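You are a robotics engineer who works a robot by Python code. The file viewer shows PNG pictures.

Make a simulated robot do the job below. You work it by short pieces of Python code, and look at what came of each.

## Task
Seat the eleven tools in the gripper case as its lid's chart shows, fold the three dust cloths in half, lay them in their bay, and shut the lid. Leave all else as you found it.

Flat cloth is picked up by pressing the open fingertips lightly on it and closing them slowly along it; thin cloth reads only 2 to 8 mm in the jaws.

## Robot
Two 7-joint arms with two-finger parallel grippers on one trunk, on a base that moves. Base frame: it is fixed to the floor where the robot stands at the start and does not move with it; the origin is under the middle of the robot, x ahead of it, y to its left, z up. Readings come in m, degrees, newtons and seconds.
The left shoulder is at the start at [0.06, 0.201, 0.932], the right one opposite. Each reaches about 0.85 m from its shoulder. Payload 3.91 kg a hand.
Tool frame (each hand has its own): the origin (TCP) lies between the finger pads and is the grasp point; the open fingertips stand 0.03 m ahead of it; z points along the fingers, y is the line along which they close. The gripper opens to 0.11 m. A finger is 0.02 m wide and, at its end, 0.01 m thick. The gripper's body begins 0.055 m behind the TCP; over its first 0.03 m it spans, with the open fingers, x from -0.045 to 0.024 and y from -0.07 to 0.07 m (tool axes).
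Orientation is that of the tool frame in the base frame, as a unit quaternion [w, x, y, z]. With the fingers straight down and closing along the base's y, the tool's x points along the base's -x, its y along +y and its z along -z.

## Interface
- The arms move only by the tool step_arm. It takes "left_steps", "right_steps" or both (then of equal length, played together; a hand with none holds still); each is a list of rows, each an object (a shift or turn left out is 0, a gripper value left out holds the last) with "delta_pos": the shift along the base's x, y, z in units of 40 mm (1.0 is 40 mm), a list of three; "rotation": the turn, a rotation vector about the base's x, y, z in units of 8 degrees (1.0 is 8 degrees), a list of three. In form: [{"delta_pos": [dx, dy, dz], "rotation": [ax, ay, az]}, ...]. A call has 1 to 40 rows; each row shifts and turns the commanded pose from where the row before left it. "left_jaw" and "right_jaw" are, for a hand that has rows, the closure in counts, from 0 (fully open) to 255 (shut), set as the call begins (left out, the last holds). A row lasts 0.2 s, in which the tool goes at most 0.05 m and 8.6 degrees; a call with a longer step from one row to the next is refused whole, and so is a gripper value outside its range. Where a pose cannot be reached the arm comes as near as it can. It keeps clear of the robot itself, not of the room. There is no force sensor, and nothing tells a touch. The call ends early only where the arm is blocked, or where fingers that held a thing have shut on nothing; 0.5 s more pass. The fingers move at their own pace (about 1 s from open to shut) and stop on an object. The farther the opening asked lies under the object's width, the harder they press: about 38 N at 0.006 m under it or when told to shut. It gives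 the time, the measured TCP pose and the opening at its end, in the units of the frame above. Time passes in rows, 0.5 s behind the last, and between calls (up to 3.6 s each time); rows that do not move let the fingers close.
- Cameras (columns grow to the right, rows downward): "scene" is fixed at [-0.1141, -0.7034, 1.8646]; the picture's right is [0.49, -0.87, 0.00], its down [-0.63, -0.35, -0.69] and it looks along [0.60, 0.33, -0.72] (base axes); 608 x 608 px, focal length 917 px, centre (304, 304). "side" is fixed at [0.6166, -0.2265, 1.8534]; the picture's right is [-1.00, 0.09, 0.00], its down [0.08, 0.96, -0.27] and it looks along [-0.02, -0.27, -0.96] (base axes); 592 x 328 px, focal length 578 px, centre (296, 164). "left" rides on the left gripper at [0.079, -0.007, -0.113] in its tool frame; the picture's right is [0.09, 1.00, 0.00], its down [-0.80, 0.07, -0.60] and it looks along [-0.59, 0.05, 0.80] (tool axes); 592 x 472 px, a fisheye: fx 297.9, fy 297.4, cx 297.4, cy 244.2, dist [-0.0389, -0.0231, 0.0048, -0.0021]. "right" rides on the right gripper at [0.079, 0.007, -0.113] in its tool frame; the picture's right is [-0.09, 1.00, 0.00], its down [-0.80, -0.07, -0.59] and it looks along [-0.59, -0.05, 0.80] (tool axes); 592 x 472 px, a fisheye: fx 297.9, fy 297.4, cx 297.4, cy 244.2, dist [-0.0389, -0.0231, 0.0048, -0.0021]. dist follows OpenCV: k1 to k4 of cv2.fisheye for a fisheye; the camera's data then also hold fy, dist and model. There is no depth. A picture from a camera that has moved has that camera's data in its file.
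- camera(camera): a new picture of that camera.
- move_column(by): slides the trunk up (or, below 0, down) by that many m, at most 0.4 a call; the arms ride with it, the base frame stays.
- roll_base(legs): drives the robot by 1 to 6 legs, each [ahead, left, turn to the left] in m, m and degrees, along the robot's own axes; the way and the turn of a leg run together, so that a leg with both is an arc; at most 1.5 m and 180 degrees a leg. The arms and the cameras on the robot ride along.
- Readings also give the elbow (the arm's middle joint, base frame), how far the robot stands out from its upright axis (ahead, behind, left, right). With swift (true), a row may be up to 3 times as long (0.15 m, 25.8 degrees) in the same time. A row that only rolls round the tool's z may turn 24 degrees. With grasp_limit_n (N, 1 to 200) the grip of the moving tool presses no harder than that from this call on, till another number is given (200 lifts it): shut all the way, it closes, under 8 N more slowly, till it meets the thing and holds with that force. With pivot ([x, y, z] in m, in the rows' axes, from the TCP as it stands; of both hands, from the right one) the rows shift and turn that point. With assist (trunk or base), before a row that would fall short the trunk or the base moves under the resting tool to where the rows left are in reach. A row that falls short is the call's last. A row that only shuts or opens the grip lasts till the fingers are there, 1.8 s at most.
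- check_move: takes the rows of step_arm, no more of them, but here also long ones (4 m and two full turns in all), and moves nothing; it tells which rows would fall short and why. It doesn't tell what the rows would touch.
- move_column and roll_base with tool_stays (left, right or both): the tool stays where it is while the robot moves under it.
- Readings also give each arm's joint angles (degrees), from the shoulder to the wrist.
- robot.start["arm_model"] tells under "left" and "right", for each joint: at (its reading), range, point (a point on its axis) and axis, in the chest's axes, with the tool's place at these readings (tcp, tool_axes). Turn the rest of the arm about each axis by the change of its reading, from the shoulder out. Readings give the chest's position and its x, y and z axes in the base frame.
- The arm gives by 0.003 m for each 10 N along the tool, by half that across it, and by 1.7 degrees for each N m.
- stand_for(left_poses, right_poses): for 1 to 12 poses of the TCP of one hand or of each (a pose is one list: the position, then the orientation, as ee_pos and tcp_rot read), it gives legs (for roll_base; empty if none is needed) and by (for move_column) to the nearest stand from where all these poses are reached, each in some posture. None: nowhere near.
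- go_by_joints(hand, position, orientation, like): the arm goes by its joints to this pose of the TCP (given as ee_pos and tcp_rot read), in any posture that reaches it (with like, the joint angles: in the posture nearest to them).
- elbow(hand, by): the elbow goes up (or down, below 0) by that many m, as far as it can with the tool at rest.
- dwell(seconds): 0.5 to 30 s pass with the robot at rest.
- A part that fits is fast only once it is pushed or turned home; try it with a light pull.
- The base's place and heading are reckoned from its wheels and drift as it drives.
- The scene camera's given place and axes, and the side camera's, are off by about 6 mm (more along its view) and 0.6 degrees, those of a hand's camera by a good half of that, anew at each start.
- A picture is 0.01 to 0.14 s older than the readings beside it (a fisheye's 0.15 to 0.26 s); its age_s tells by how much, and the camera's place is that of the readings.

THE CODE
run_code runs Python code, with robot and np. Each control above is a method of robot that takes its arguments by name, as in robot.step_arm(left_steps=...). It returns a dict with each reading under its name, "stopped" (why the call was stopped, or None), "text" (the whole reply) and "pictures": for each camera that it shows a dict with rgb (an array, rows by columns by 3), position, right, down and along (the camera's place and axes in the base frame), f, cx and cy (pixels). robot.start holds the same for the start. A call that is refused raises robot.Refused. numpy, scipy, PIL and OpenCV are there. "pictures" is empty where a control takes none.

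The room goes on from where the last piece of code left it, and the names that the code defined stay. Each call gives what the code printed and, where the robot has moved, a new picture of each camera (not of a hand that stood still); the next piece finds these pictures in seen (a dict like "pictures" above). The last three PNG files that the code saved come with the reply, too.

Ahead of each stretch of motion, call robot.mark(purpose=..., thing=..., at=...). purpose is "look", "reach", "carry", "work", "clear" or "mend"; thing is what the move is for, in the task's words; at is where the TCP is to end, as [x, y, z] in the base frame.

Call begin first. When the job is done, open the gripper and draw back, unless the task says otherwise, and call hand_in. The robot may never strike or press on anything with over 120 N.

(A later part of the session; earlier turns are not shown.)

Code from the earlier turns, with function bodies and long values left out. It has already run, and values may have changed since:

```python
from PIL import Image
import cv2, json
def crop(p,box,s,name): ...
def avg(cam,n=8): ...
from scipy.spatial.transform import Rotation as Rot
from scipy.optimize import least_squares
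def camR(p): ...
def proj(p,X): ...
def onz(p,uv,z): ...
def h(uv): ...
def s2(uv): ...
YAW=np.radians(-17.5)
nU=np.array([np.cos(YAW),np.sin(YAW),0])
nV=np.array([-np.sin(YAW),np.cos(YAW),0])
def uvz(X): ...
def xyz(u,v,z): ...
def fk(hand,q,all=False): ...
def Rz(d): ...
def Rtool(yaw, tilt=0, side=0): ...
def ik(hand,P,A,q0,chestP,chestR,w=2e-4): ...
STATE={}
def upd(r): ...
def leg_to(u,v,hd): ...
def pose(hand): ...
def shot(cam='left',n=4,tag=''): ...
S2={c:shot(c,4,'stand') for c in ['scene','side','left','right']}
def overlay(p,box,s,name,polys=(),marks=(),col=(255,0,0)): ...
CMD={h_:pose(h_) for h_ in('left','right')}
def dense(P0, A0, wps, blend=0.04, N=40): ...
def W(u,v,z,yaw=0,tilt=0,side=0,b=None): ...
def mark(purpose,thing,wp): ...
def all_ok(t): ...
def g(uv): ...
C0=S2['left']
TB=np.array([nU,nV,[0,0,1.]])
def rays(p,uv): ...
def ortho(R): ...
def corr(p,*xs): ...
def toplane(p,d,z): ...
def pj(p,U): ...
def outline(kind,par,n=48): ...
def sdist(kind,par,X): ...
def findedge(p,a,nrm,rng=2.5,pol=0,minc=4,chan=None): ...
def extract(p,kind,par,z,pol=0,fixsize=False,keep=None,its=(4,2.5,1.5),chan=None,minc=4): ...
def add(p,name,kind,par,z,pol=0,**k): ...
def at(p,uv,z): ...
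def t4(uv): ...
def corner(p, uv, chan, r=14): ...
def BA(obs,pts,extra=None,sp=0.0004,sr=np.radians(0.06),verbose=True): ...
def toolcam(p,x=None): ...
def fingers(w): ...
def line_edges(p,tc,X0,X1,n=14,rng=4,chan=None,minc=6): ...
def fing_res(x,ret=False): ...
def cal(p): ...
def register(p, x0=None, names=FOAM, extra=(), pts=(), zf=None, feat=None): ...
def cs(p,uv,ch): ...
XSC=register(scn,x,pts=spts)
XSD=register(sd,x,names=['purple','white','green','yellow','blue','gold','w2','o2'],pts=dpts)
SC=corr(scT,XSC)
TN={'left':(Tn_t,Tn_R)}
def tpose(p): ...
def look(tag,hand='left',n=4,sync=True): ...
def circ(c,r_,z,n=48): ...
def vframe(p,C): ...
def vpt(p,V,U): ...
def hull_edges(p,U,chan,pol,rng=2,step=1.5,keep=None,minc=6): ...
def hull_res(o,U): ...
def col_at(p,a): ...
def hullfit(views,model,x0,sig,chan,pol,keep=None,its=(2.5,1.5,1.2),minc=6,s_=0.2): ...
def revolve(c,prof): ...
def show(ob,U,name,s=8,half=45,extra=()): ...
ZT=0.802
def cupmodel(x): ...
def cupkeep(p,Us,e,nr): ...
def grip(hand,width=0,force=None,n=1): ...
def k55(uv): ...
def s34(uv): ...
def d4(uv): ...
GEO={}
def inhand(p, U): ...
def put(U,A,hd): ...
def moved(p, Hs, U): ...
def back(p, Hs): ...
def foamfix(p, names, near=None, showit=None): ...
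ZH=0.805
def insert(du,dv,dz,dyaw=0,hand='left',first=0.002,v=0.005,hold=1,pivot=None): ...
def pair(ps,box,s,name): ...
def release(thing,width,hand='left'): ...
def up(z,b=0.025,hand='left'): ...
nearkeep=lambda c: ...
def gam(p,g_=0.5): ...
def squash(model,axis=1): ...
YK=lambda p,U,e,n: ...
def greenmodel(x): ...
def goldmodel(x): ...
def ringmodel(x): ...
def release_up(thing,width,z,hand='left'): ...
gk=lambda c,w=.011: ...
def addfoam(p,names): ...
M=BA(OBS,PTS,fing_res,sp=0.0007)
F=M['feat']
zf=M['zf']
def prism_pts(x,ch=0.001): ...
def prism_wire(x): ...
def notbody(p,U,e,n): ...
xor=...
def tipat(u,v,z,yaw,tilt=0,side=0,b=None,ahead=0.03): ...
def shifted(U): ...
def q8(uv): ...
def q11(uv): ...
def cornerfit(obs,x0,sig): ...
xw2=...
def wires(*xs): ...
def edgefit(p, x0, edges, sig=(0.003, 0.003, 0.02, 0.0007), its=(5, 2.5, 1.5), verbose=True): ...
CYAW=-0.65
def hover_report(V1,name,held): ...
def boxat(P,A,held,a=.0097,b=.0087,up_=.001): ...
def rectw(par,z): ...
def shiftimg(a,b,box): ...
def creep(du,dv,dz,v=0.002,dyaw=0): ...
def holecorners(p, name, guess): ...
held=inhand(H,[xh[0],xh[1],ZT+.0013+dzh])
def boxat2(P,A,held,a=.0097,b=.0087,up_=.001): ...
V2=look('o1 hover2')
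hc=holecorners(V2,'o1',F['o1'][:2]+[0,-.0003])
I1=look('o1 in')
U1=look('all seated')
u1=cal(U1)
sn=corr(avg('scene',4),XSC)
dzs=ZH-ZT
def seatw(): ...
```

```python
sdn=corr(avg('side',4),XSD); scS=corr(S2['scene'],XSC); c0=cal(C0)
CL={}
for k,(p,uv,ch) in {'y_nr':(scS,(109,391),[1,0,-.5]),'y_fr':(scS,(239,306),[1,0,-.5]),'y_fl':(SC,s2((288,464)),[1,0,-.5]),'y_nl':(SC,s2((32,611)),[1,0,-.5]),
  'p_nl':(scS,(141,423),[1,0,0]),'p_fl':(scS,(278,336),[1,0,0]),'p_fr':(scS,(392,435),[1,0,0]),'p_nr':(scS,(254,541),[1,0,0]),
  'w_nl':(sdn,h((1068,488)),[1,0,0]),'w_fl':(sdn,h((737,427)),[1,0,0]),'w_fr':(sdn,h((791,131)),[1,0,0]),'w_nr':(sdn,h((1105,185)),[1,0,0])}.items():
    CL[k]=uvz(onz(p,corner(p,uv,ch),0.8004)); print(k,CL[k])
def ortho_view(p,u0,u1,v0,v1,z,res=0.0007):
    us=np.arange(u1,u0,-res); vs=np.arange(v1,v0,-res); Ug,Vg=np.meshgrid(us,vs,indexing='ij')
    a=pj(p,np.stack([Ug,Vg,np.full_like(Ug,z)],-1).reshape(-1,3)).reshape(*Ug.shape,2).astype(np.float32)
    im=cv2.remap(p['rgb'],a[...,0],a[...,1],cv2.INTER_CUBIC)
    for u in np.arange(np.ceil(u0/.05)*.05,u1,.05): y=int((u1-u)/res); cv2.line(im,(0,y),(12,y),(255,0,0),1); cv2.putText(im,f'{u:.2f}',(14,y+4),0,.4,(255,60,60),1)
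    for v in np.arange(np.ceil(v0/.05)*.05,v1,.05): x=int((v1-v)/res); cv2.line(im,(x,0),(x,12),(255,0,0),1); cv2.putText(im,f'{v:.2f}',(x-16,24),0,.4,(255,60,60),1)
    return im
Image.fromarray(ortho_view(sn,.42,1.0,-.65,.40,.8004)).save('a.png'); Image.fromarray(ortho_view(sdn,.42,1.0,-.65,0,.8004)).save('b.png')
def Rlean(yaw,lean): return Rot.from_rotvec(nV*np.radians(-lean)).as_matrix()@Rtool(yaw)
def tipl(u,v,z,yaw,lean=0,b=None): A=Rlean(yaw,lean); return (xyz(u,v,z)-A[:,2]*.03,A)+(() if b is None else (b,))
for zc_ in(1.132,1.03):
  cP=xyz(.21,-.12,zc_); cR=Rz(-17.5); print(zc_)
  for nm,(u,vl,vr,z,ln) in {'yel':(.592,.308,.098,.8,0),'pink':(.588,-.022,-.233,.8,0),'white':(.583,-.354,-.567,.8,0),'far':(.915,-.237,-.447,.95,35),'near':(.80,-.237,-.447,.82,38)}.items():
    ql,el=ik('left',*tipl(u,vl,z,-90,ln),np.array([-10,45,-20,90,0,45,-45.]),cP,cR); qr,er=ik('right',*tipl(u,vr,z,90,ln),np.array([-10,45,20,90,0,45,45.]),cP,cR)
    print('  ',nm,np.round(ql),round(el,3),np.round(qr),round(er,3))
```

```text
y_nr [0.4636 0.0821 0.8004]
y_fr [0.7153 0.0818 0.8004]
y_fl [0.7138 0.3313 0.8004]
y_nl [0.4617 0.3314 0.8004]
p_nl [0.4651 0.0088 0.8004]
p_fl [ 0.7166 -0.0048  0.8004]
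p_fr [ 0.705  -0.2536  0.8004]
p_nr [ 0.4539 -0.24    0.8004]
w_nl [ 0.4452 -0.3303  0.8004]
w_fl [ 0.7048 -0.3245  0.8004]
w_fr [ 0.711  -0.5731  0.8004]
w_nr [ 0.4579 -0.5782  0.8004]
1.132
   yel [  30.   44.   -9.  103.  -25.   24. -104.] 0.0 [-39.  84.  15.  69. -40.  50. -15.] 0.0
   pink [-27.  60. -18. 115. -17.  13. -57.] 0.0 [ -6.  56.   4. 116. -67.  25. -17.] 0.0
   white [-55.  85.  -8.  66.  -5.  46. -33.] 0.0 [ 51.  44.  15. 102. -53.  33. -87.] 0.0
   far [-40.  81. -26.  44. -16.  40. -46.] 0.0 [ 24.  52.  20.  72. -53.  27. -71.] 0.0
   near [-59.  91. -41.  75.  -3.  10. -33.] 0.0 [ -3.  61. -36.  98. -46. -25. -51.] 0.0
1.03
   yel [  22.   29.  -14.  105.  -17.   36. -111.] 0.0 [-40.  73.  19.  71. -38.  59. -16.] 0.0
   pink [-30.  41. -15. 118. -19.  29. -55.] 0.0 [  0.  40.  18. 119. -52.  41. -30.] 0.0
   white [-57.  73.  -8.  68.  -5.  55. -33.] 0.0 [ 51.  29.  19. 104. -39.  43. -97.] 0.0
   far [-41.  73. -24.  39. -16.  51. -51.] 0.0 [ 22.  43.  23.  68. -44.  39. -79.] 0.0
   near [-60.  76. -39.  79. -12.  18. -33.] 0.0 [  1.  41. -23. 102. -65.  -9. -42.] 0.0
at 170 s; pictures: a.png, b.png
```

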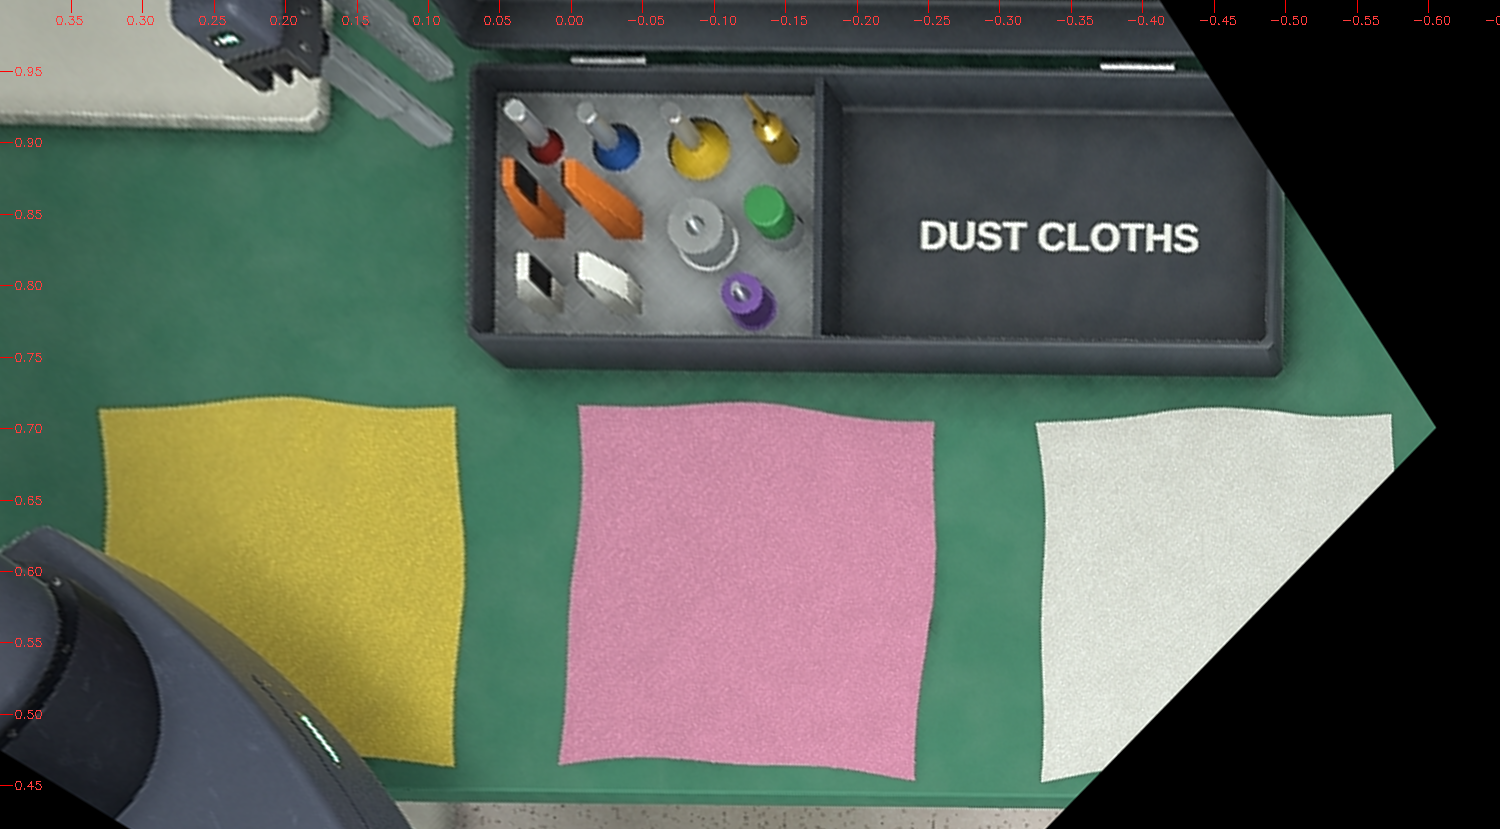

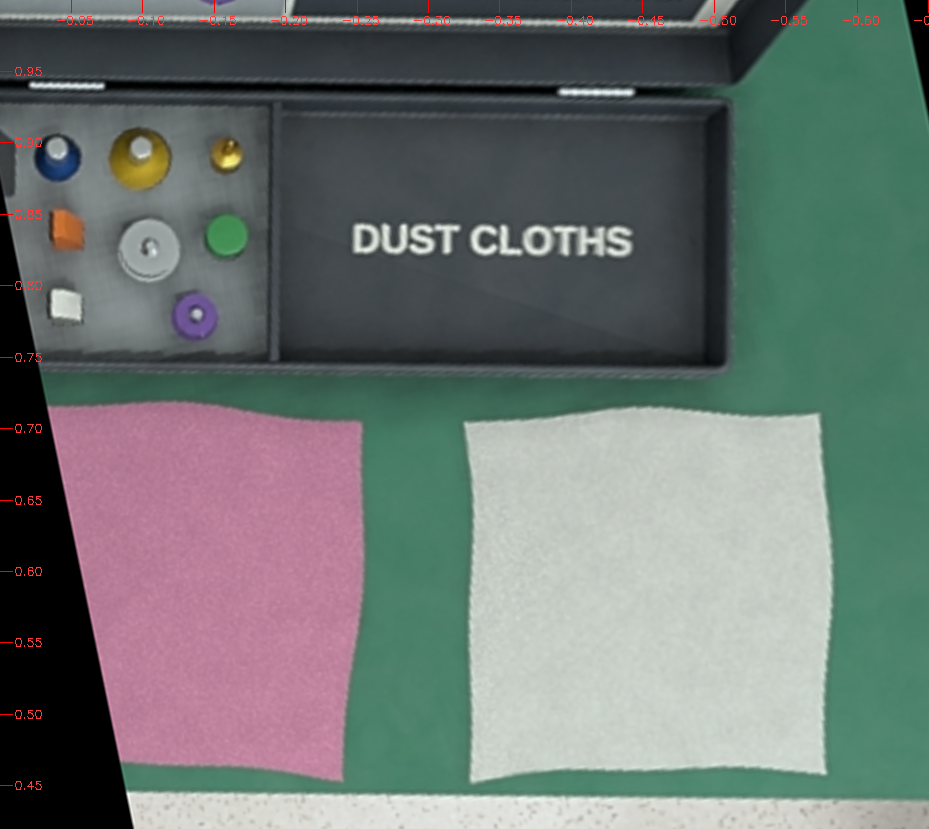

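```python
print(TN); print(XSC,XSD); print(M['cam']); print({k:v for k,v in STATE.items() if k!='text'})
a=avg('scene',6); b=avg('side',6)
crop(a,(0,0,608,608),1.6,'a.png'); crop(b,(0,0,592,328),2,'b.png')
```

```text
{'left': (array([ 0.0784, -0.0075, -0.1126]), array([[ 0.0877, -0.802 , -0.5908],
       [ 0.9961,  0.0712,  0.0513],
       [ 0.0009, -0.593 ,  0.8052]]))}
[ 0.0026  0.0084  0.01   -0.0064  0.0154  0.001 ] [-0.0043  0.0142  0.0115  0.0054 -0.0133  0.0081]
[ 0.0115  0.0006 -0.0021  0.0021  0.0015 -0.0003]
{'stopped': None, 'time_s': 169.9, 'left_ee_pos': [0.7976, -0.2417, 0.9499], 'left_tcp_rot': [0.073, 0.803, 0.582, -0.106], 'left_gripper_width': 0.0306, 'left_joint angles': [31.8, 28.7, 7.5, 105.6, -16.3, 31.0, -48.7], 'left_elbow': [0.754, 0.009, 1.381], 'right_ee_pos': [-0.008, -0.2909, 1.3151], 'right_tcp_rot': [0.0, 0.604, 0.797, 0.001], 'right_gripper_width': 0.11, 'right_joint angles': [25.8, -9.9, 3.7, 78.9, -18.3, 102.6, -27.4], 'right_elbow': [0.053, 0.008, 1.453], 'trunk travel left (down, up)': [-0.576, 0.014], 'robot x, y, heading': [0.3258, 0.0967, -74.1], 'stands out': [0.49, 0.29, 0.45, 0.5], 'chest position': [0.3322, 0.0937, 1.1313], 'chest axes': [[0.2718, -0.9623, -0.0011], [0.9623, 0.2718, -0.0001], [0.0004, -0.0011, 1.0]], 'arm_model': {'left': {'at': [-47.67, 45.67, -4.63, 33.3, -12.11, 114.78, 40.26], 'range': [[-129.0, 129.0], [-84.0, 118.0], [-147.0, 147.0], [2.0, 152.0], [-164.0, 164.0], [-115.0, 115.0], [-172.0, 172.0]], 'point': [[0.059, 0.1471, -0.1511], [0.0588, 0.2025, 0.0001], [0.1076, 0.1765, 0.0851], [0.2213, 0.1159, 0.2835], [0.2904, 0.0574, 0.3256], [0.4373, -0.067, 0.4148], [0.4374, -0.0671, 0.3448]], 'axis': [[-0.0012, 0.344, 0.939], [0.7396, 0.6323, -0.2307], [-0.4806, 0.2561, -0.8387], [0.6991, 0.6893, -0.1901], [-0.6924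, 0.5862, -0.4208], [0.6461, 0.7632, 0.0002], [-0.0015, 0.0011, 1.0]], 'slides': [False, False, False, False, False, False, False], 'tcp': [0.4376, -0.0672, 0.2098], 'tool_axes': [[-1.0, -0.0002, -0.0015], [-0.0002, 1.0, -0.0011], [0.0015, -0.0011, -1.0]]}, 'right': {'at': [25.7, -10.12, 3.61, 79.14, -18.34, 102.5, -27.38], 'range': [[-129.0, 129.0], [-84.0, 118.0], [-147.0, 147.0], [2.0, 152.0], [-164.0, 164.0], [-115.0, 115.0], [-172.0, 172.0]], 'point': [[0.059, -0.1453, -0.1507], [0.0588, -0.2003, 0.0005], [0.0427, -0.2272, 0.097], [0.0049, -0.2899, 0.322], [0.0914, -0.3348, 0.3437], [0.2752, -0.4302, 0.39], [0.2753, -0.4303, 0.32]], 'axis': [[0.0012, 0.3418, -0.9398], [0.4332, 0.8468, 0.3086], [-0.1595, -0.265, 0.951], [0.3766, 0.8742, 0.3067], [0.8662, -0.4496, 0.2181], [0.4608, 0.8875, -0.0005], [0.0013, -0.0012, -1.0]], 'slides': [False, False, False, False, False, False, False], 'tcp': [0.2755, -0.4304, 0.185], 'tool_axes': [[-1.0, 0.0011, -0.0013], [0.0011, 1.0, -0.0012], [0.0013, -0.0012, -1.0]]}}, 'cut short': 'leg 1', "left joints allow a turn about the tool's z of": [160.0, -280.0]}
at 170 s; pictures: a.png, b.png
```

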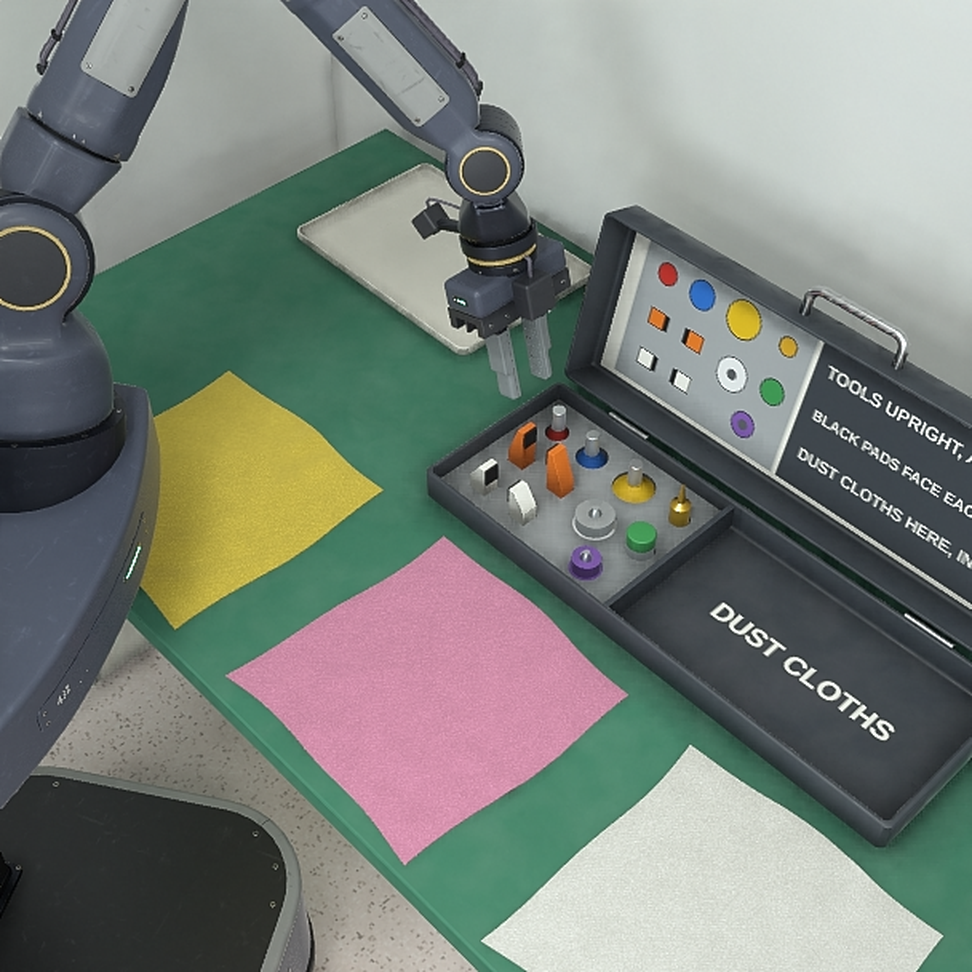

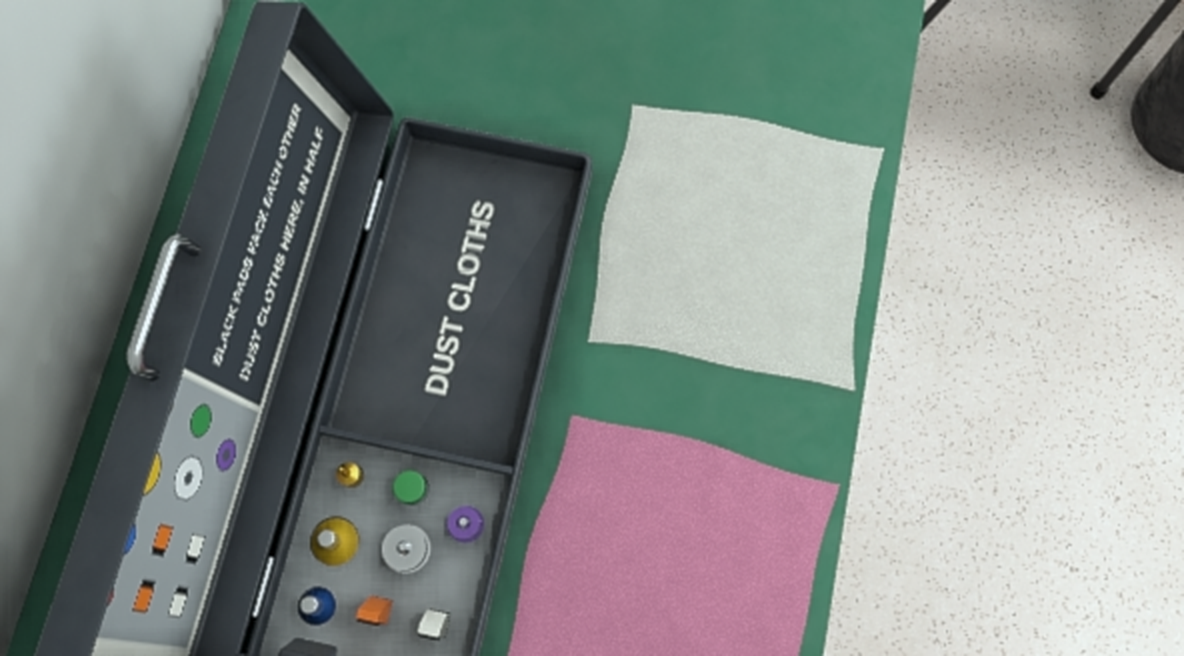

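```python
sd=corr(b,XSD); sc=corr(a,XSC)
for uv,z in (((567,52),0.0),((567,52),0.2),((549,46),0.0),((462,14),0.0),((590,84),0.0)): print(uv,z,at(sd,uv,z))
print(leg_to(0.21,-0.12,0))
def seq(hand):
    s=1 if hand=='left' else -1; yaw=-90*s; L=[]
    for nm,(u,vl,vr) in dict(y=(0.592,0.308,0.098),p=(0.588,-0.022,-0.233),w=(0.584,-0.354,-0.567)).items():
        v=vl if s>0 else vr; vb=-0.342+0.105*s
        L+=[(nm+' above',tipl(u,v,0.87,yaw)),(nm+' pinch',tipl(u,v,0.798,yaw)),(nm+' lift',tipl(u,v,0.97,yaw)),('bay hi',tipl(0.915,vb,0.95,yaw,35)),('bay end',tipl(0.79,vb,0.818,yaw,40))]
    return L
for cz in (1.131,1.03):
  print('chest z',cz)
  chestP=xyz(0.21+0.007,-0.12,cz); chestR=Rz(np.degrees(YAW))
  for hand in ('left','right'):
    q=np.array(STATE[hand+'_joint angles']); P0,A0=fk(hand,q); P0=chestP+chestR@P0; A0=chestR@A0
    print(hand,'start',uvz(P0))
    for nm,wp in seq(hand):
        X,R=dense(P0,A0,[wp]); worst=0; qs=[q]
        for i in np.linspace(0,len(X)-1,12).astype(int)[1:]:
            q,e=ik(hand,X[i],R[i].as_matrix(),q,chestP,chestR); worst=max(worst,e); qs.append(q)
        P0,A0=wp[:2]; el=chestP+chestR@fk(hand,q,True)[2][3]
        print(f'  {nm:9s}',np.round(q).astype(int),'err',round(worst,4),'travel',np.abs(np.diff(qs,axis=0)).sum(0).round().astype(int),'elbow',np.round(uvz(el),2))
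```

```text
(567, 52) 0.0 [-0.1148 -1.1579]
(567, 52) 0.2 [-0.0317 -1.0377]
(549, 46) 0.0 [-0.0503 -1.1681]
(462, 14) 0.0 [ 0.268  -1.2306]
(590, 84) 0.0 [-0.2028 -1.0515]
[0.0875, -0.3199, 56.6]
chest z 1.131
left start [0.6656 0.2378 0.9504]
  y above   [ 42  32  10 107 -39  36 -94] err 0.0 travel [11  4  3  2 23  6 45] elbow [0.41 0.3  1.36]
  y pinch   [ 41  43   4 104 -44  27 -89] err 0.0 travel [ 1 11  5  3  6  9  5] elbow [0.45 0.31 1.31]
  y lift    [  43   19   15  105  -30   50 -101] err 0.0 travel [ 2 24 11  4 15 23 12] elbow [0.36 0.26 1.4 ]
  bay hi    [-28  77   7  47 -59  47 -29] err 0.0 travel [71 58 11 66 30 23 77] elbow [ 0.57 -0.04  1.25]
  bay end   [-47  82 -17  79 -86  24  31] err 0.0 travel [19  8 25 32 27 23 61] elbow [ 0.5  -0.13  1.26]
  p above   [ -8  45  10 119 -53  33 -26] err 0.0 travel [39 37 27 40 33 16 57] elbow [0.51 0.13 1.37]
  p pinch   [-12  57   0 116 -63  22 -16] err 0.0 travel [ 4 12  9  3 10 11  9] elbow [0.55 0.09 1.32]
  p lift    [ -5  31  20 118 -39  49 -37] err 0.0 travel [ 6 27 20  5 24 27 20] elbow [0.45 0.17 1.41]
  bay hi    [-28  78   9  47 -60  47 -29] err 0.0 travel [22 47 11 71 21  5 16] elbow [ 0.57 -0.04  1.25]
  bay end   [-45  82 -15  79 -88  25  32] err 0.0 travel [17  8 23 32 28 22 61] elbow [ 0.51 -0.12  1.26]
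  w above   [-39  79  25  69 -45  60 -10] err 0.0 travel [ 7  8 39 11 43 34 42] elbow [ 0.53 -0.09  1.26]
  w pinch   [-38  87  22  67 -48  53 -10] err 0.0 travel [0 8 3 3 3 6 1] elbow [ 0.54 -0.11  1.22]
  w lift    [-40  70  28  68 -41  70 -13] err 0.0 travel [ 2 17  7  4  7 17  3] elbow [ 0.52 -0.07  1.31]
  bay hi    [-26  78  12  47 -64  49 -28] err 0.0 travel [13  9 16 21 23 22 15] elbow [ 0.57 -0.03  1.25]
  bay end   [-39  80  -5  79 -96  32  31] err 0.0 travel [12  7 18 32 32 16 59] elbow [ 0.54 -0.09  1.26]
right start [ 0.4934 -0.5507  1.3161]
  y above   [-34  78  28  72 -49  60  -9] err 0.0 travel [60 95 33 84 35 50 54] elbow [ 0.55 -0.17  1.26]
  y pinch   [-34  86  24  70 -53  54  -8] err 0.0 travel [0 8 3 3 3 6 1] elbow [ 0.56 -0.15  1.22]
  y lift    [-35  69  32  71 -45  71 -12] err 0.0 travel [ 1 17  8  4  8 17  3] elbow [ 0.53 -0.19  1.31]
  bay hi    [ 28  52  27  74 -62  29 -66] err 0.0 travel [64 31 19 47 25 41 54] elbow [ 0.51 -0.51  1.29]
  bay end   [  50   60   35  103 -145   27    2] err 0.0 travel [37 15 52 29 83 42 68] elbow [ 0.46 -0.59  1.21]
  p above   [ 20  53  40 120 -75  53 -14] err 0.0 travel [30 13 16 18 70 26 16] elbow [ 0.53 -0.48  1.29]
  p pinch   [ 19  63  32 117 -88  48  -7] err 0.0 travel [ 1 10  8  3 13  5  7] elbow [ 0.56 -0.46  1.24]
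  p lift    [ 23  40  53 119 -58  63 -24] err 0.0 travel [ 4 23 21  5 31 15 17] elbow [ 0.48 -0.49  1.35]
  bay hi    [ 38  58  46  74 -80  39 -60] err 0.0 travel [15 18  8 45 23 24 36] elbow [ 0.5  -0.55  1.24]
  bay end   [  58   66   46  103 -139   33  -13] err 0.0 travel [20 12 12 29 59 17 47] elbow [ 0.44 -0.61  1.17]
  w above   [ 72  41  47 105 -64  51 -81] err 0.0 travel [17 25 17  7 75 31 67] elbow [ 0.34 -0.61  1.3 ]
  w pinch   [ 69  50  40 103 -73  46 -76] err 0.0 travel [ 3 10  7  3 10  6  5] elbow [ 0.37 -0.62  1.25]
  w lift    [ 77  29  57 104 -50  61 -89] err 0.0 travel [ 8 22 18  4 24 15 14] elbow [ 0.31 -0.57  1.36]
  bay hi    [ 37  57  45  74 -79  38 -60] err 0.0 travel [40 29 12 30 30 22 29] elbow [ 0.5  -0.54  1.25]
  bay end   [  57   65   45  103 -139   33  -12] err 0.0 travel [20 12 13 29 60 18 48] elbow [ 0.44 -0.61  1.18]
chest z 1.03
left start [0.6656 0.2378 0.8494]
  y above   [  42   19   15  105  -30   50 -101] err 0.0 travel [11 10  7  2 13 19 52] elbow [0.36 0.26 1.3 ]
  y pinch   [ 42  28  11 107 -36  40 -96] err 0.0 travel [ 0  9  4  2  6 10  5] elbow [0.39 0.29 1.27]
  y lift    [  41    9   18   98  -23   66 -106] err 0.0 travel [ 2 19  7  9 12 27  9] elbow [0.32 0.23 1.33]
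  bay hi    [-28  71  16  42 -59  59 -37] err 0.0 travel [69 62 15 65 36 19 74] elbow [ 0.56 -0.02  1.19]
  bay end   [-38  67   1  84 -85  38  16] err 0.0 travel [10  7 15 42 26 21 52] elbow [ 0.52 -0.05  1.22]
  p above   [ -3  31  23 118 -41  50 -35] err 0.0 travel [35 36 23 34 44 13 51] elbow [0.45 0.17 1.3 ]
  p pinch   [ -4  41  16 119 -51  39 -27] err 0.0 travel [ 2 10  7  2 11 11  8] elbow [0.5  0.15 1.27]
  p lift    [ -3  20  29 110 -29  66 -43] err 0.0 travel [ 2 21 13  9 22 27 16] elbow [0.39 0.19 1.33]
  bay hi    [-28  71  16  42 -60  59 -36] err 0.0 travel [26 51 13 68 30  8 17] elbow [ 0.56 -0.02  1.18]
  bay end   [-38  67   1  84 -85  38  16] err 0.0 travel [ 9  7 15 42 26 20 52] elbow [ 0.52 -0.05  1.22]
  w above   [-39  70  31  68 -43  71 -12] err 0.0 travel [ 4  7 29 16 43 33 28] elbow [ 0.52 -0.07  1.21]
  w pinch   [-38  77  28  69 -46  63 -10] err 0.0 travel [1 6 3 2 3 8 2] elbow [ 0.54 -0.08  1.17]
  w lift    [-41  64  34  60 -39  84 -15] err 0.0 travel [ 3 13  6  9  7 21  5] elbow [ 0.5  -0.05  1.24]
  bay hi    [-27  72  20  42 -63  60 -36] err 0.0 travel [14  9 14 19 24 24 21] elbow [ 0.56 -0.02  1.18]
  bay end   [-35  67   5  84 -88  41  16] err 0.0 travel [ 8  7 15 42 25 19 52] elbow [ 0.53 -0.04  1.22]
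right start [ 0.4934 -0.5507  1.2151]
  y above   [-35  69  32  71 -45  71 -12] err 0.0 travel [61 86 34 73 31 38 48] elbow [ 0.53 -0.19  1.21]
  y pinch   [-35  75  29  73 -48  63 -10] err 0.0 travel [1 6 3 2 3 8 2] elbow [ 0.54 -0.18  1.18]
  y lift    [-38  62  36  64 -41  83 -15] err 0.0 travel [ 3 13  7  9  8 20  5] elbow [ 0.51 -0.2   1.24]
  bay hi    [ 27  44  33  70 -53  41 -74] err 0.0 travel [65 33 10 47 18 42 59] elbow [ 0.48 -0.5   1.22]
  bay end   [  41   41   28  107 -124   18   -4] err 0.0 travel [30 12 46 37 71 42 69] elbow [ 0.44 -0.54  1.22]
  p above   [ 15  35  42 119 -51  57 -29] err 0.0 travel [26 12 21 13 73 39 30] elbow [ 0.46 -0.46  1.28]
  p pinch   [ 13  44  34 120 -64  48 -21] err 0.0 travel [ 2 10  9  2 13  9  8] elbow [ 0.51 -0.45  1.24]
  p lift    [ 17  24  51 111 -37  71 -39] err 0.0 travel [ 4 21 17  9 27 22 18] elbow [ 0.4  -0.46  1.31]
  bay hi    [ 32  46  42  70 -61  45 -70] err 0.0 travel [15 23 10 41 24 26 32] elbow [ 0.48 -0.52  1.21]
  bay end   [  46   43   35  107 -121   22  -11] err 0.0 travel [16 11 23 37 59 31 59] elbow [ 0.44 -0.56  1.21]
  w above   [ 74  26  52 104 -46  59 -92] err 0.0 travel [30 17 24  6 74 43 80] elbow [ 0.32 -0.56  1.27]
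  w pinch   [ 71  35  45 105 -57  52 -85] err 0.0 travel [ 3  9  7  2 10  7  6] elbow [ 0.34 -0.59  1.23]
  w lift    [  78   15   59   97  -34   71 -100] err 0.0 travel [ 8 20 14  8 23 19 15] elbow [ 0.29 -0.51  1.31]
  bay hi    [ 34  48  47  70 -66  47 -69] err 0.0 travel [44 32 13 27 32 24 31] elbow [ 0.48 -0.53  1.2 ]
  bay end   [  50   45   40  107 -119   25  -15] err 0.0 travel [16 10 16 37 53 27 54] elbow [ 0.43 -0.57  1.19]
at 170 s; pictures: none, as the robot has not moved
```

```python
robot.mark(purpose='reach',thing='yellow dust cloth',at=[round(float(x),4) for x in xyz(0.666,0.238,0.95)])
r=upd(robot.roll_base(legs=[leg_to(0.21,-0.12,0)])); print(r['text'])
for h in ('left','right'):
    CMD[h]=pose(h); print(h,uvz(CMD[h][0]))
```

```text
time_s: 172.7
left_ee_pos: [0.7055, 0.0325, 0.95]
left_tcp_rot: [0.115, 0.428, 0.895, -0.058]
left_gripper_width: 0.0306
left_joint angles: [31.9, 28.6, 7.6, 105.7, -16.3, 30.9, -48.9]
left_elbow: [0.472, 0.133, 1.381]
right_ee_pos: [0.3077, -0.6704, 1.315]
right_tcp_rot: [-0.002, 0.15, 0.989, 0.001]
right_gripper_width: 0.11
right_joint angles: [25.8, -10.0, 3.7, 79.0, -18.3, 102.7, -27.4]
right_elbow: [0.09, -0.455, 1.453]
trunk travel left (down, up): [-0.576, 0.014]
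robot x, y, heading: [0.1672, -0.1776, -17.1]
stands out: [0.49, 0.29, 0.45, 0.5]
chest position: [0.1712, -0.1756, 1.1313]
chest axes: [[0.955, -0.2965, -0.0012], [0.2965, 0.955, 0.0006], [0.001, -0.0009, 1.0]]
left [0.6631 0.2431 0.95  ]
right [ 0.4951 -0.5468  1.315 ]
at 173 s; pictures: scene, right, left, side
```

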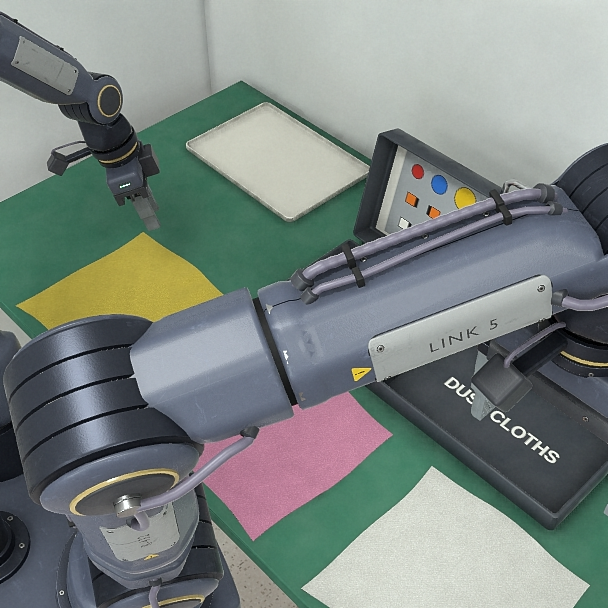

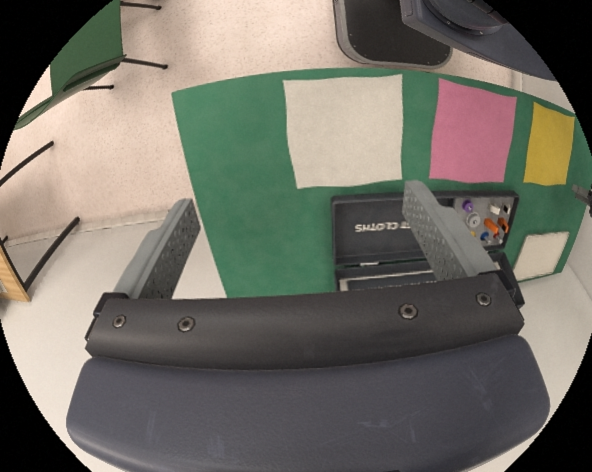

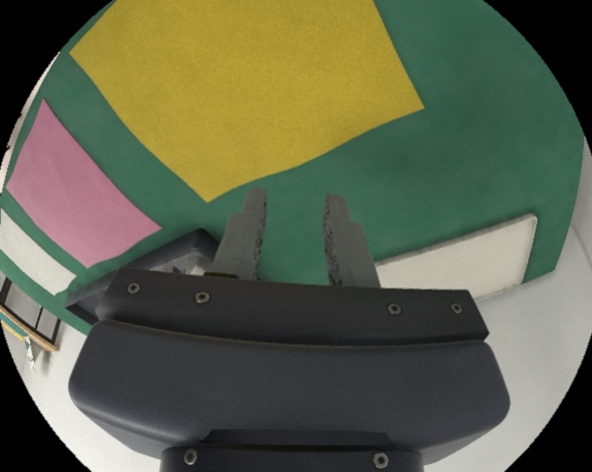

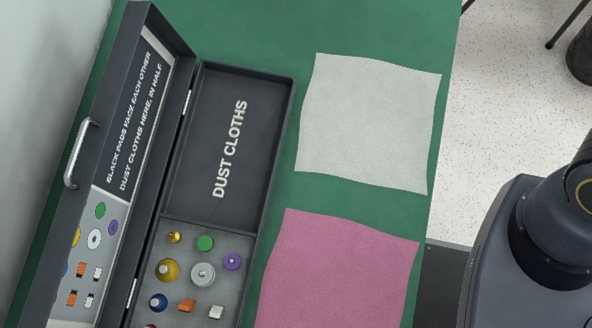

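```python
pl=shot('left',8,'afterroll'); pr=shot('right',8,'afterroll')
print(CL); print(GEO)
crop(pl,(0,0,592,320),2.6,'a.png'); crop(pr,(260,50,592,300),4.5,'b.png')
A=pose('right')[1]; P=pose('right')[0]; print(A.T@(np.array(pr['position'])-P), A.T@camR(pr))
```

```text
{'y_nr': array([0.4636, 0.0821, 0.8004]), 'y_fr': array([0.7153, 0.0818, 0.8004]), 'y_fl': array([0.7138, 0.3313, 0.8004]), 'y_nl': array([0.4617, 0.3314, 0.8004]), 'p_nl': array([0.4651, 0.0088, 0.8004]), 'p_fl': array([ 0.7166, -0.0048,  0.8004]), 'p_fr': array([ 0.705 , -0.2536,  0.8004]), 'p_nr': array([ 0.4539, -0.24  ,  0.8004]), 'w_nl': array([ 0.4452, -0.3303,  0.8004]), 'w_fl': array([ 0.7048, -0.3245,  0.8004]), 'w_fr': array([ 0.711 , -0.5731,  0.8004]), 'w_nr': array([ 0.4579, -0.5782,  0.8004])}
{'lid rim top-left': array([0.9822, 0.0433, 1.0158]), 'lid back top-left': array([1.0253, 0.043 , 1.0067]), 'lid rim bot-left': array([0.9348, 0.0428, 0.8428]), 'case far-left': array([0.9227, 0.0432, 0.8351]), 'case near-left': array([0.7453, 0.0454, 0.8322]), 'div near': array([ 0.7454, -0.1883,  0.831 ]), 'div far': array([ 0.9207, -0.1899,  0.8293]), 'case near-right': array([ 0.7396, -0.4949,  0.8307]), 'case far-right': array([ 0.9222, -0.4958,  0.8285]), 'hinge1 L': array([ 0.932 , -0.0218,  0.8318]), 'hinge1 R': array([ 0.9316, -0.0715,  0.8327]), 'hinge2 L': array([ 0.9274, -0.3811,  0.8315]), 'hinge2 R': array([ 0.9267, -0.4307,  0.8323]), 'handle L foot': array([ 1.0031, -0.1763,  1.0137]), 'handle R foot': array([ 1.0005, -0.2779,  1.0146]), 'handle L bend': array([ 1.0092, -0.1816,  1.038 ]), 'handle R bend': array([ 1.0052, -0.2731,  1.0429])}
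[ 0.0786  0.0069 -0.1133] [[-0.0895 -0.801  -0.5919]
 [ 0.9959 -0.0718 -0.0534]
 [ 0.0003 -0.5943  0.8043]]
at 173 s; pictures: a.png, b.png
```

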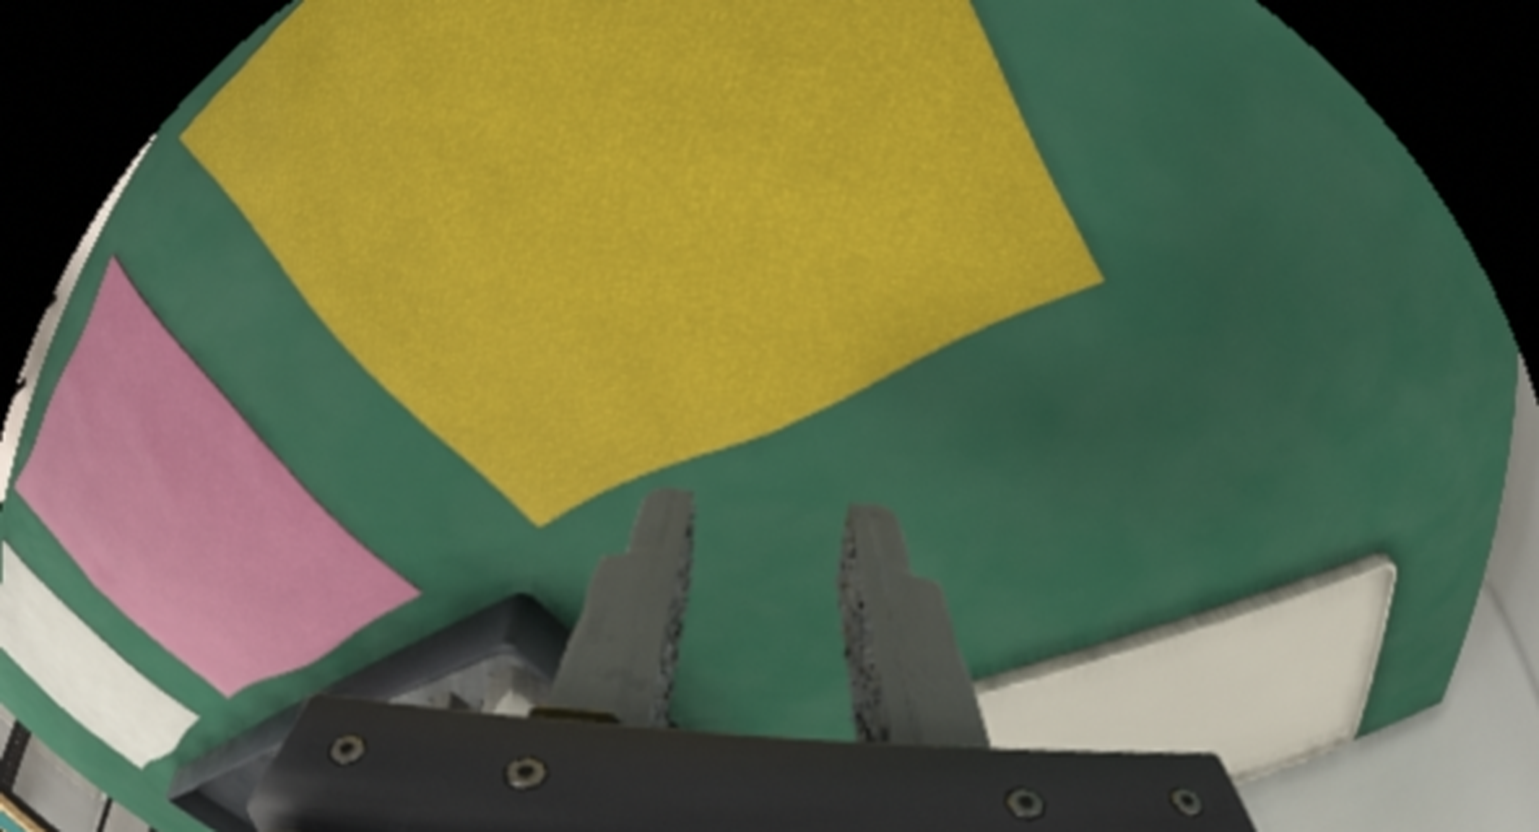

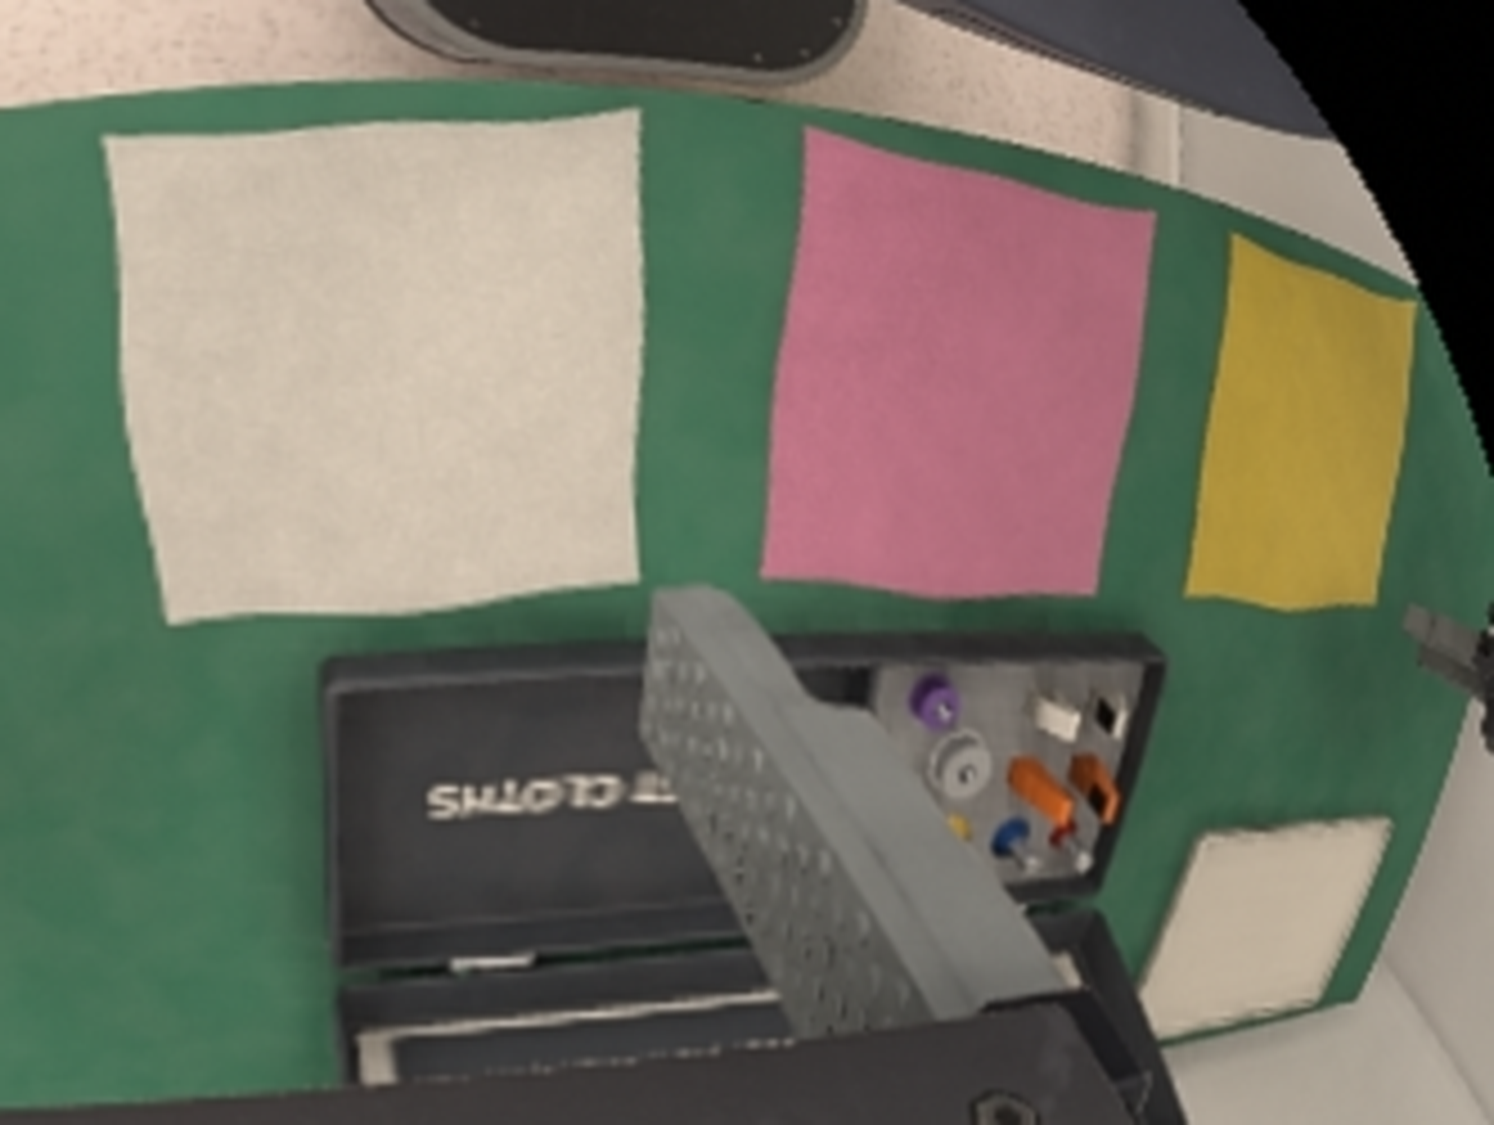

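```python
TN['right']=(A.T@(np.array(pr['position'])-P), ortho(A.T@camR(pr)))
OL={k:(np.array(v)+.5)/2.6-.5 for k,v in dict(y_nr=(179,137),y_fr=(540,527),y_fl=(1105,281),p_nl=(113,255),p_fl=(423,594),p_fr=(228,698),p_nr=(15,487),w_fl=(201,717),w_fr=(142,769)).items()}
OR={k:(np.array(v)+.5)/4.5-.5+np.array([260,50]) for k,v in dict(w_nr=(103,136),w_nl=(640,108),w_fl=(640,581),w_fr=(168,627),p_nr=(806,125),p_fr=(761,577),p_fl=(1097,595),p_nl=(1157,212),y_nr=(1232,232),y_fr=(1185,597),y_fl=(1376,604),y_nl=(1417,302)).items()}
cl=cal(pl)
for k in CL:
    print(k,CL[k][:2],'L',np.round(at(cl,OL[k],0.8004)-CL[k][:2],4) if k in OL else None,'R',np.round(at(pr,OR[k],0.8004)-CL[k][:2],4))
```

```text
y_nr [0.4636 0.0821] L [-0.002   0.0092] R [-0.0106  0.013 ]
y_fr [0.7153 0.0818] L [-0.0014  0.0132] R [-0.0075  0.0151]
y_fl [0.7138 0.3313] L [-0.0057  0.0127] R [-0.0139  0.0163]
y_nl [0.4617 0.3314] L None R [-0.0142  0.0141]
p_nl [0.4651 0.0088] L [-0.      0.0085] R [-0.0096  0.0124]
p_fl [ 0.7166 -0.0048] L [0.0002 0.0126] R [-0.007   0.0151]
p_fr [ 0.705  -0.2536] L [0.004  0.0107] R [-0.0031  0.0118]
p_nr [ 0.4539 -0.24  ] L [0.0049 0.0092] R [-0.0059  0.0092]
w_nl [ 0.4452 -0.3303] L None R [0.0032 0.009 ]
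w_fl [ 0.7048 -0.3245] L [0.0048 0.0138] R [-0.0015  0.0102]
w_fr [ 0.711  -0.5731] L [0.0088 0.0106] R [0.0051 0.0065]
w_nr [ 0.4579 -0.5782] L None R [0.0008 0.0042]
at 173 s; pictures: none, as the robot has not moved
```

```python
CL['w_nl']=np.array([0.4525,-0.3303,0.8004])
ks=list(OL); src=np.array([xyz(*CL[k]) for k in ks]); dst=np.array([onz(cl,OL[k],0.8004) for k in ks])
wt=1/np.linalg.norm(dst-cl['position'],axis=1)**2
def f(x): return (((Rz(x[0])@src.T).T+np.r_[x[1:],0]-dst)[:,:2]*wt[:,None]).ravel()
g=least_squares(f,np.zeros(3),x_scale=[1,.01,.01]).x; print(g, np.round(f(g).reshape(-1,2)/wt[:,None]*1000,1).tolist())
RG=Rz(g[0]); OG=np.r_[g[1:],0]
YAW0,nU0,nV0,TB0=YAW,nU.copy(),nV.copy(),TB.copy()
YAW=YAW0+np.radians(g[0]); nU=RG@nU0; nV=RG@nV0; TB=np.array([nU,nV,[0,0,1]]); print(TB0,TB)
def duv(X): X=np.asarray(X); return np.array([X@nU,X@nV,X[2]])
def uvz(X): return duv(np.asarray(X)-OG)
def xyz(u,v,z): return OG+nU*u+nV*v+np.array([0,0,z])
def pj(p,U): return proj(p,np.asarray(U)@TB+OG)
def report(hand,r):
    P,A=pose(hand); e=P-CMD[hand][0]; er=np.degrees(Rot.from_matrix(A@CMD[hand][1].T).as_rotvec())
    print(f"{hand} t={r['time_s']} tip={uvz(P+0.03*A[:,2])} err_mm={np.round(duv(e)*1000,1)} rot={np.round(duv(er),2)} w={STATE[hand+'_gripper_width']} q={STATE[hand+'_joint angles']} chest={STATE['chest position']} stop={r['stopped']}")
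def look(tag,hand='left',n=4,sync=False):
    p=shot(hand,n,tag); P,A=tpose(p); e=P-CMD[hand][0]; er=np.degrees(Rot.from_matrix(A@CMD[hand][1].T).as_rotvec())
    print(f"  [{tag}] {hand} tip={uvz(P+0.03*A[:,2])} err_mm={np.round(duv(e)*1000,2)} rot={np.round(duv(er),2)}")
    if sync: CMD[hand]=(P,A)
    return p
def fix(p,cam):
    q=corr(p,XSC if cam=='scene' else XSD); q['position']=RG@q['position']+OG
    for k in('right','down','along'): q[k]=RG@q[k]
    return q
def fr_(x):
    q=corr(pr,x); return np.r_[np.concatenate([(pj(q,CL[k])-OR[k])/0.6 for k in OR]),x/np.r_[[.007]*3,[.003]*3]]
XR=least_squares(fr_,np.zeros(6),x_scale=1e-3).x; print(np.degrees(XR[:3]),XR[3:]*1e3,np.round(fr_(XR)[:24]*.6,1))
def calr(p): return corr(p,XR)
def U2(P): return np.asarray(P)@TB+OG
def seg(pts,n=12): 
    pts=np.asarray(pts,float); return U2(np.concatenate([np.linspace(pts[i],pts[i+1],n) for i in range(len(pts)-1)]))
case=seg([[0.747,0.045,0.831],[0.925,0.043,0.831],[0.921,-0.497,0.831],[0.740,-0.495,0.831],[0.747,0.045,0.831]])
div=seg([[0.745,-0.188,0.831],[0.921,-0.19,0.831]])
quads=[seg([CL[c+'_'+k] for k in('nl','fl','fr','nr','nl')]) for c in 'ypw']
overlay(calr(pr),(260,50,592,300),4.5,'b.png',[case,div]+quads); overlay(cl,(0,0,592,320),2.6,'a.png',[case,div]+quads)
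overlay(fix(avg('side',4),'side'),(0,0,592,328),2.4,'c.png',[case,div]+quads)
```

```text
[0.9376 0.0002 0.0012] [[0.3, -0.6], [-0.2, -0.3], [0.1, 0.1], [-0.2, 0.3], [-0.2, 0.4], [0.6, 2.0], [-1.3, -0.1], [-0.0, -1.1], [1.0, 2.0]]
[[ 0.9537 -0.3007  0.    ]
 [ 0.3007  0.9537  0.    ]
 [ 0.      0.      1.    ]] [[ 0.9585 -0.2851  0.    ]
 [ 0.2851  0.9585  0.    ]
 [ 0.      0.      1.    ]]
[-0.4276  0.0512  0.0863] [ 3.6121 -1.744   8.8857] [ 0.1  0.1 -0.7  0.3  0.4  0.1  1.  -0.8 -0.3  0.3 -0.   0.2 -0.3  0.  -0.2  0.1 -0.2  0.  -0.1 -0.3 -0.1  0.3  0.1 -0.1]
at 173 s; pictures: b.png, a.png, c.png
```

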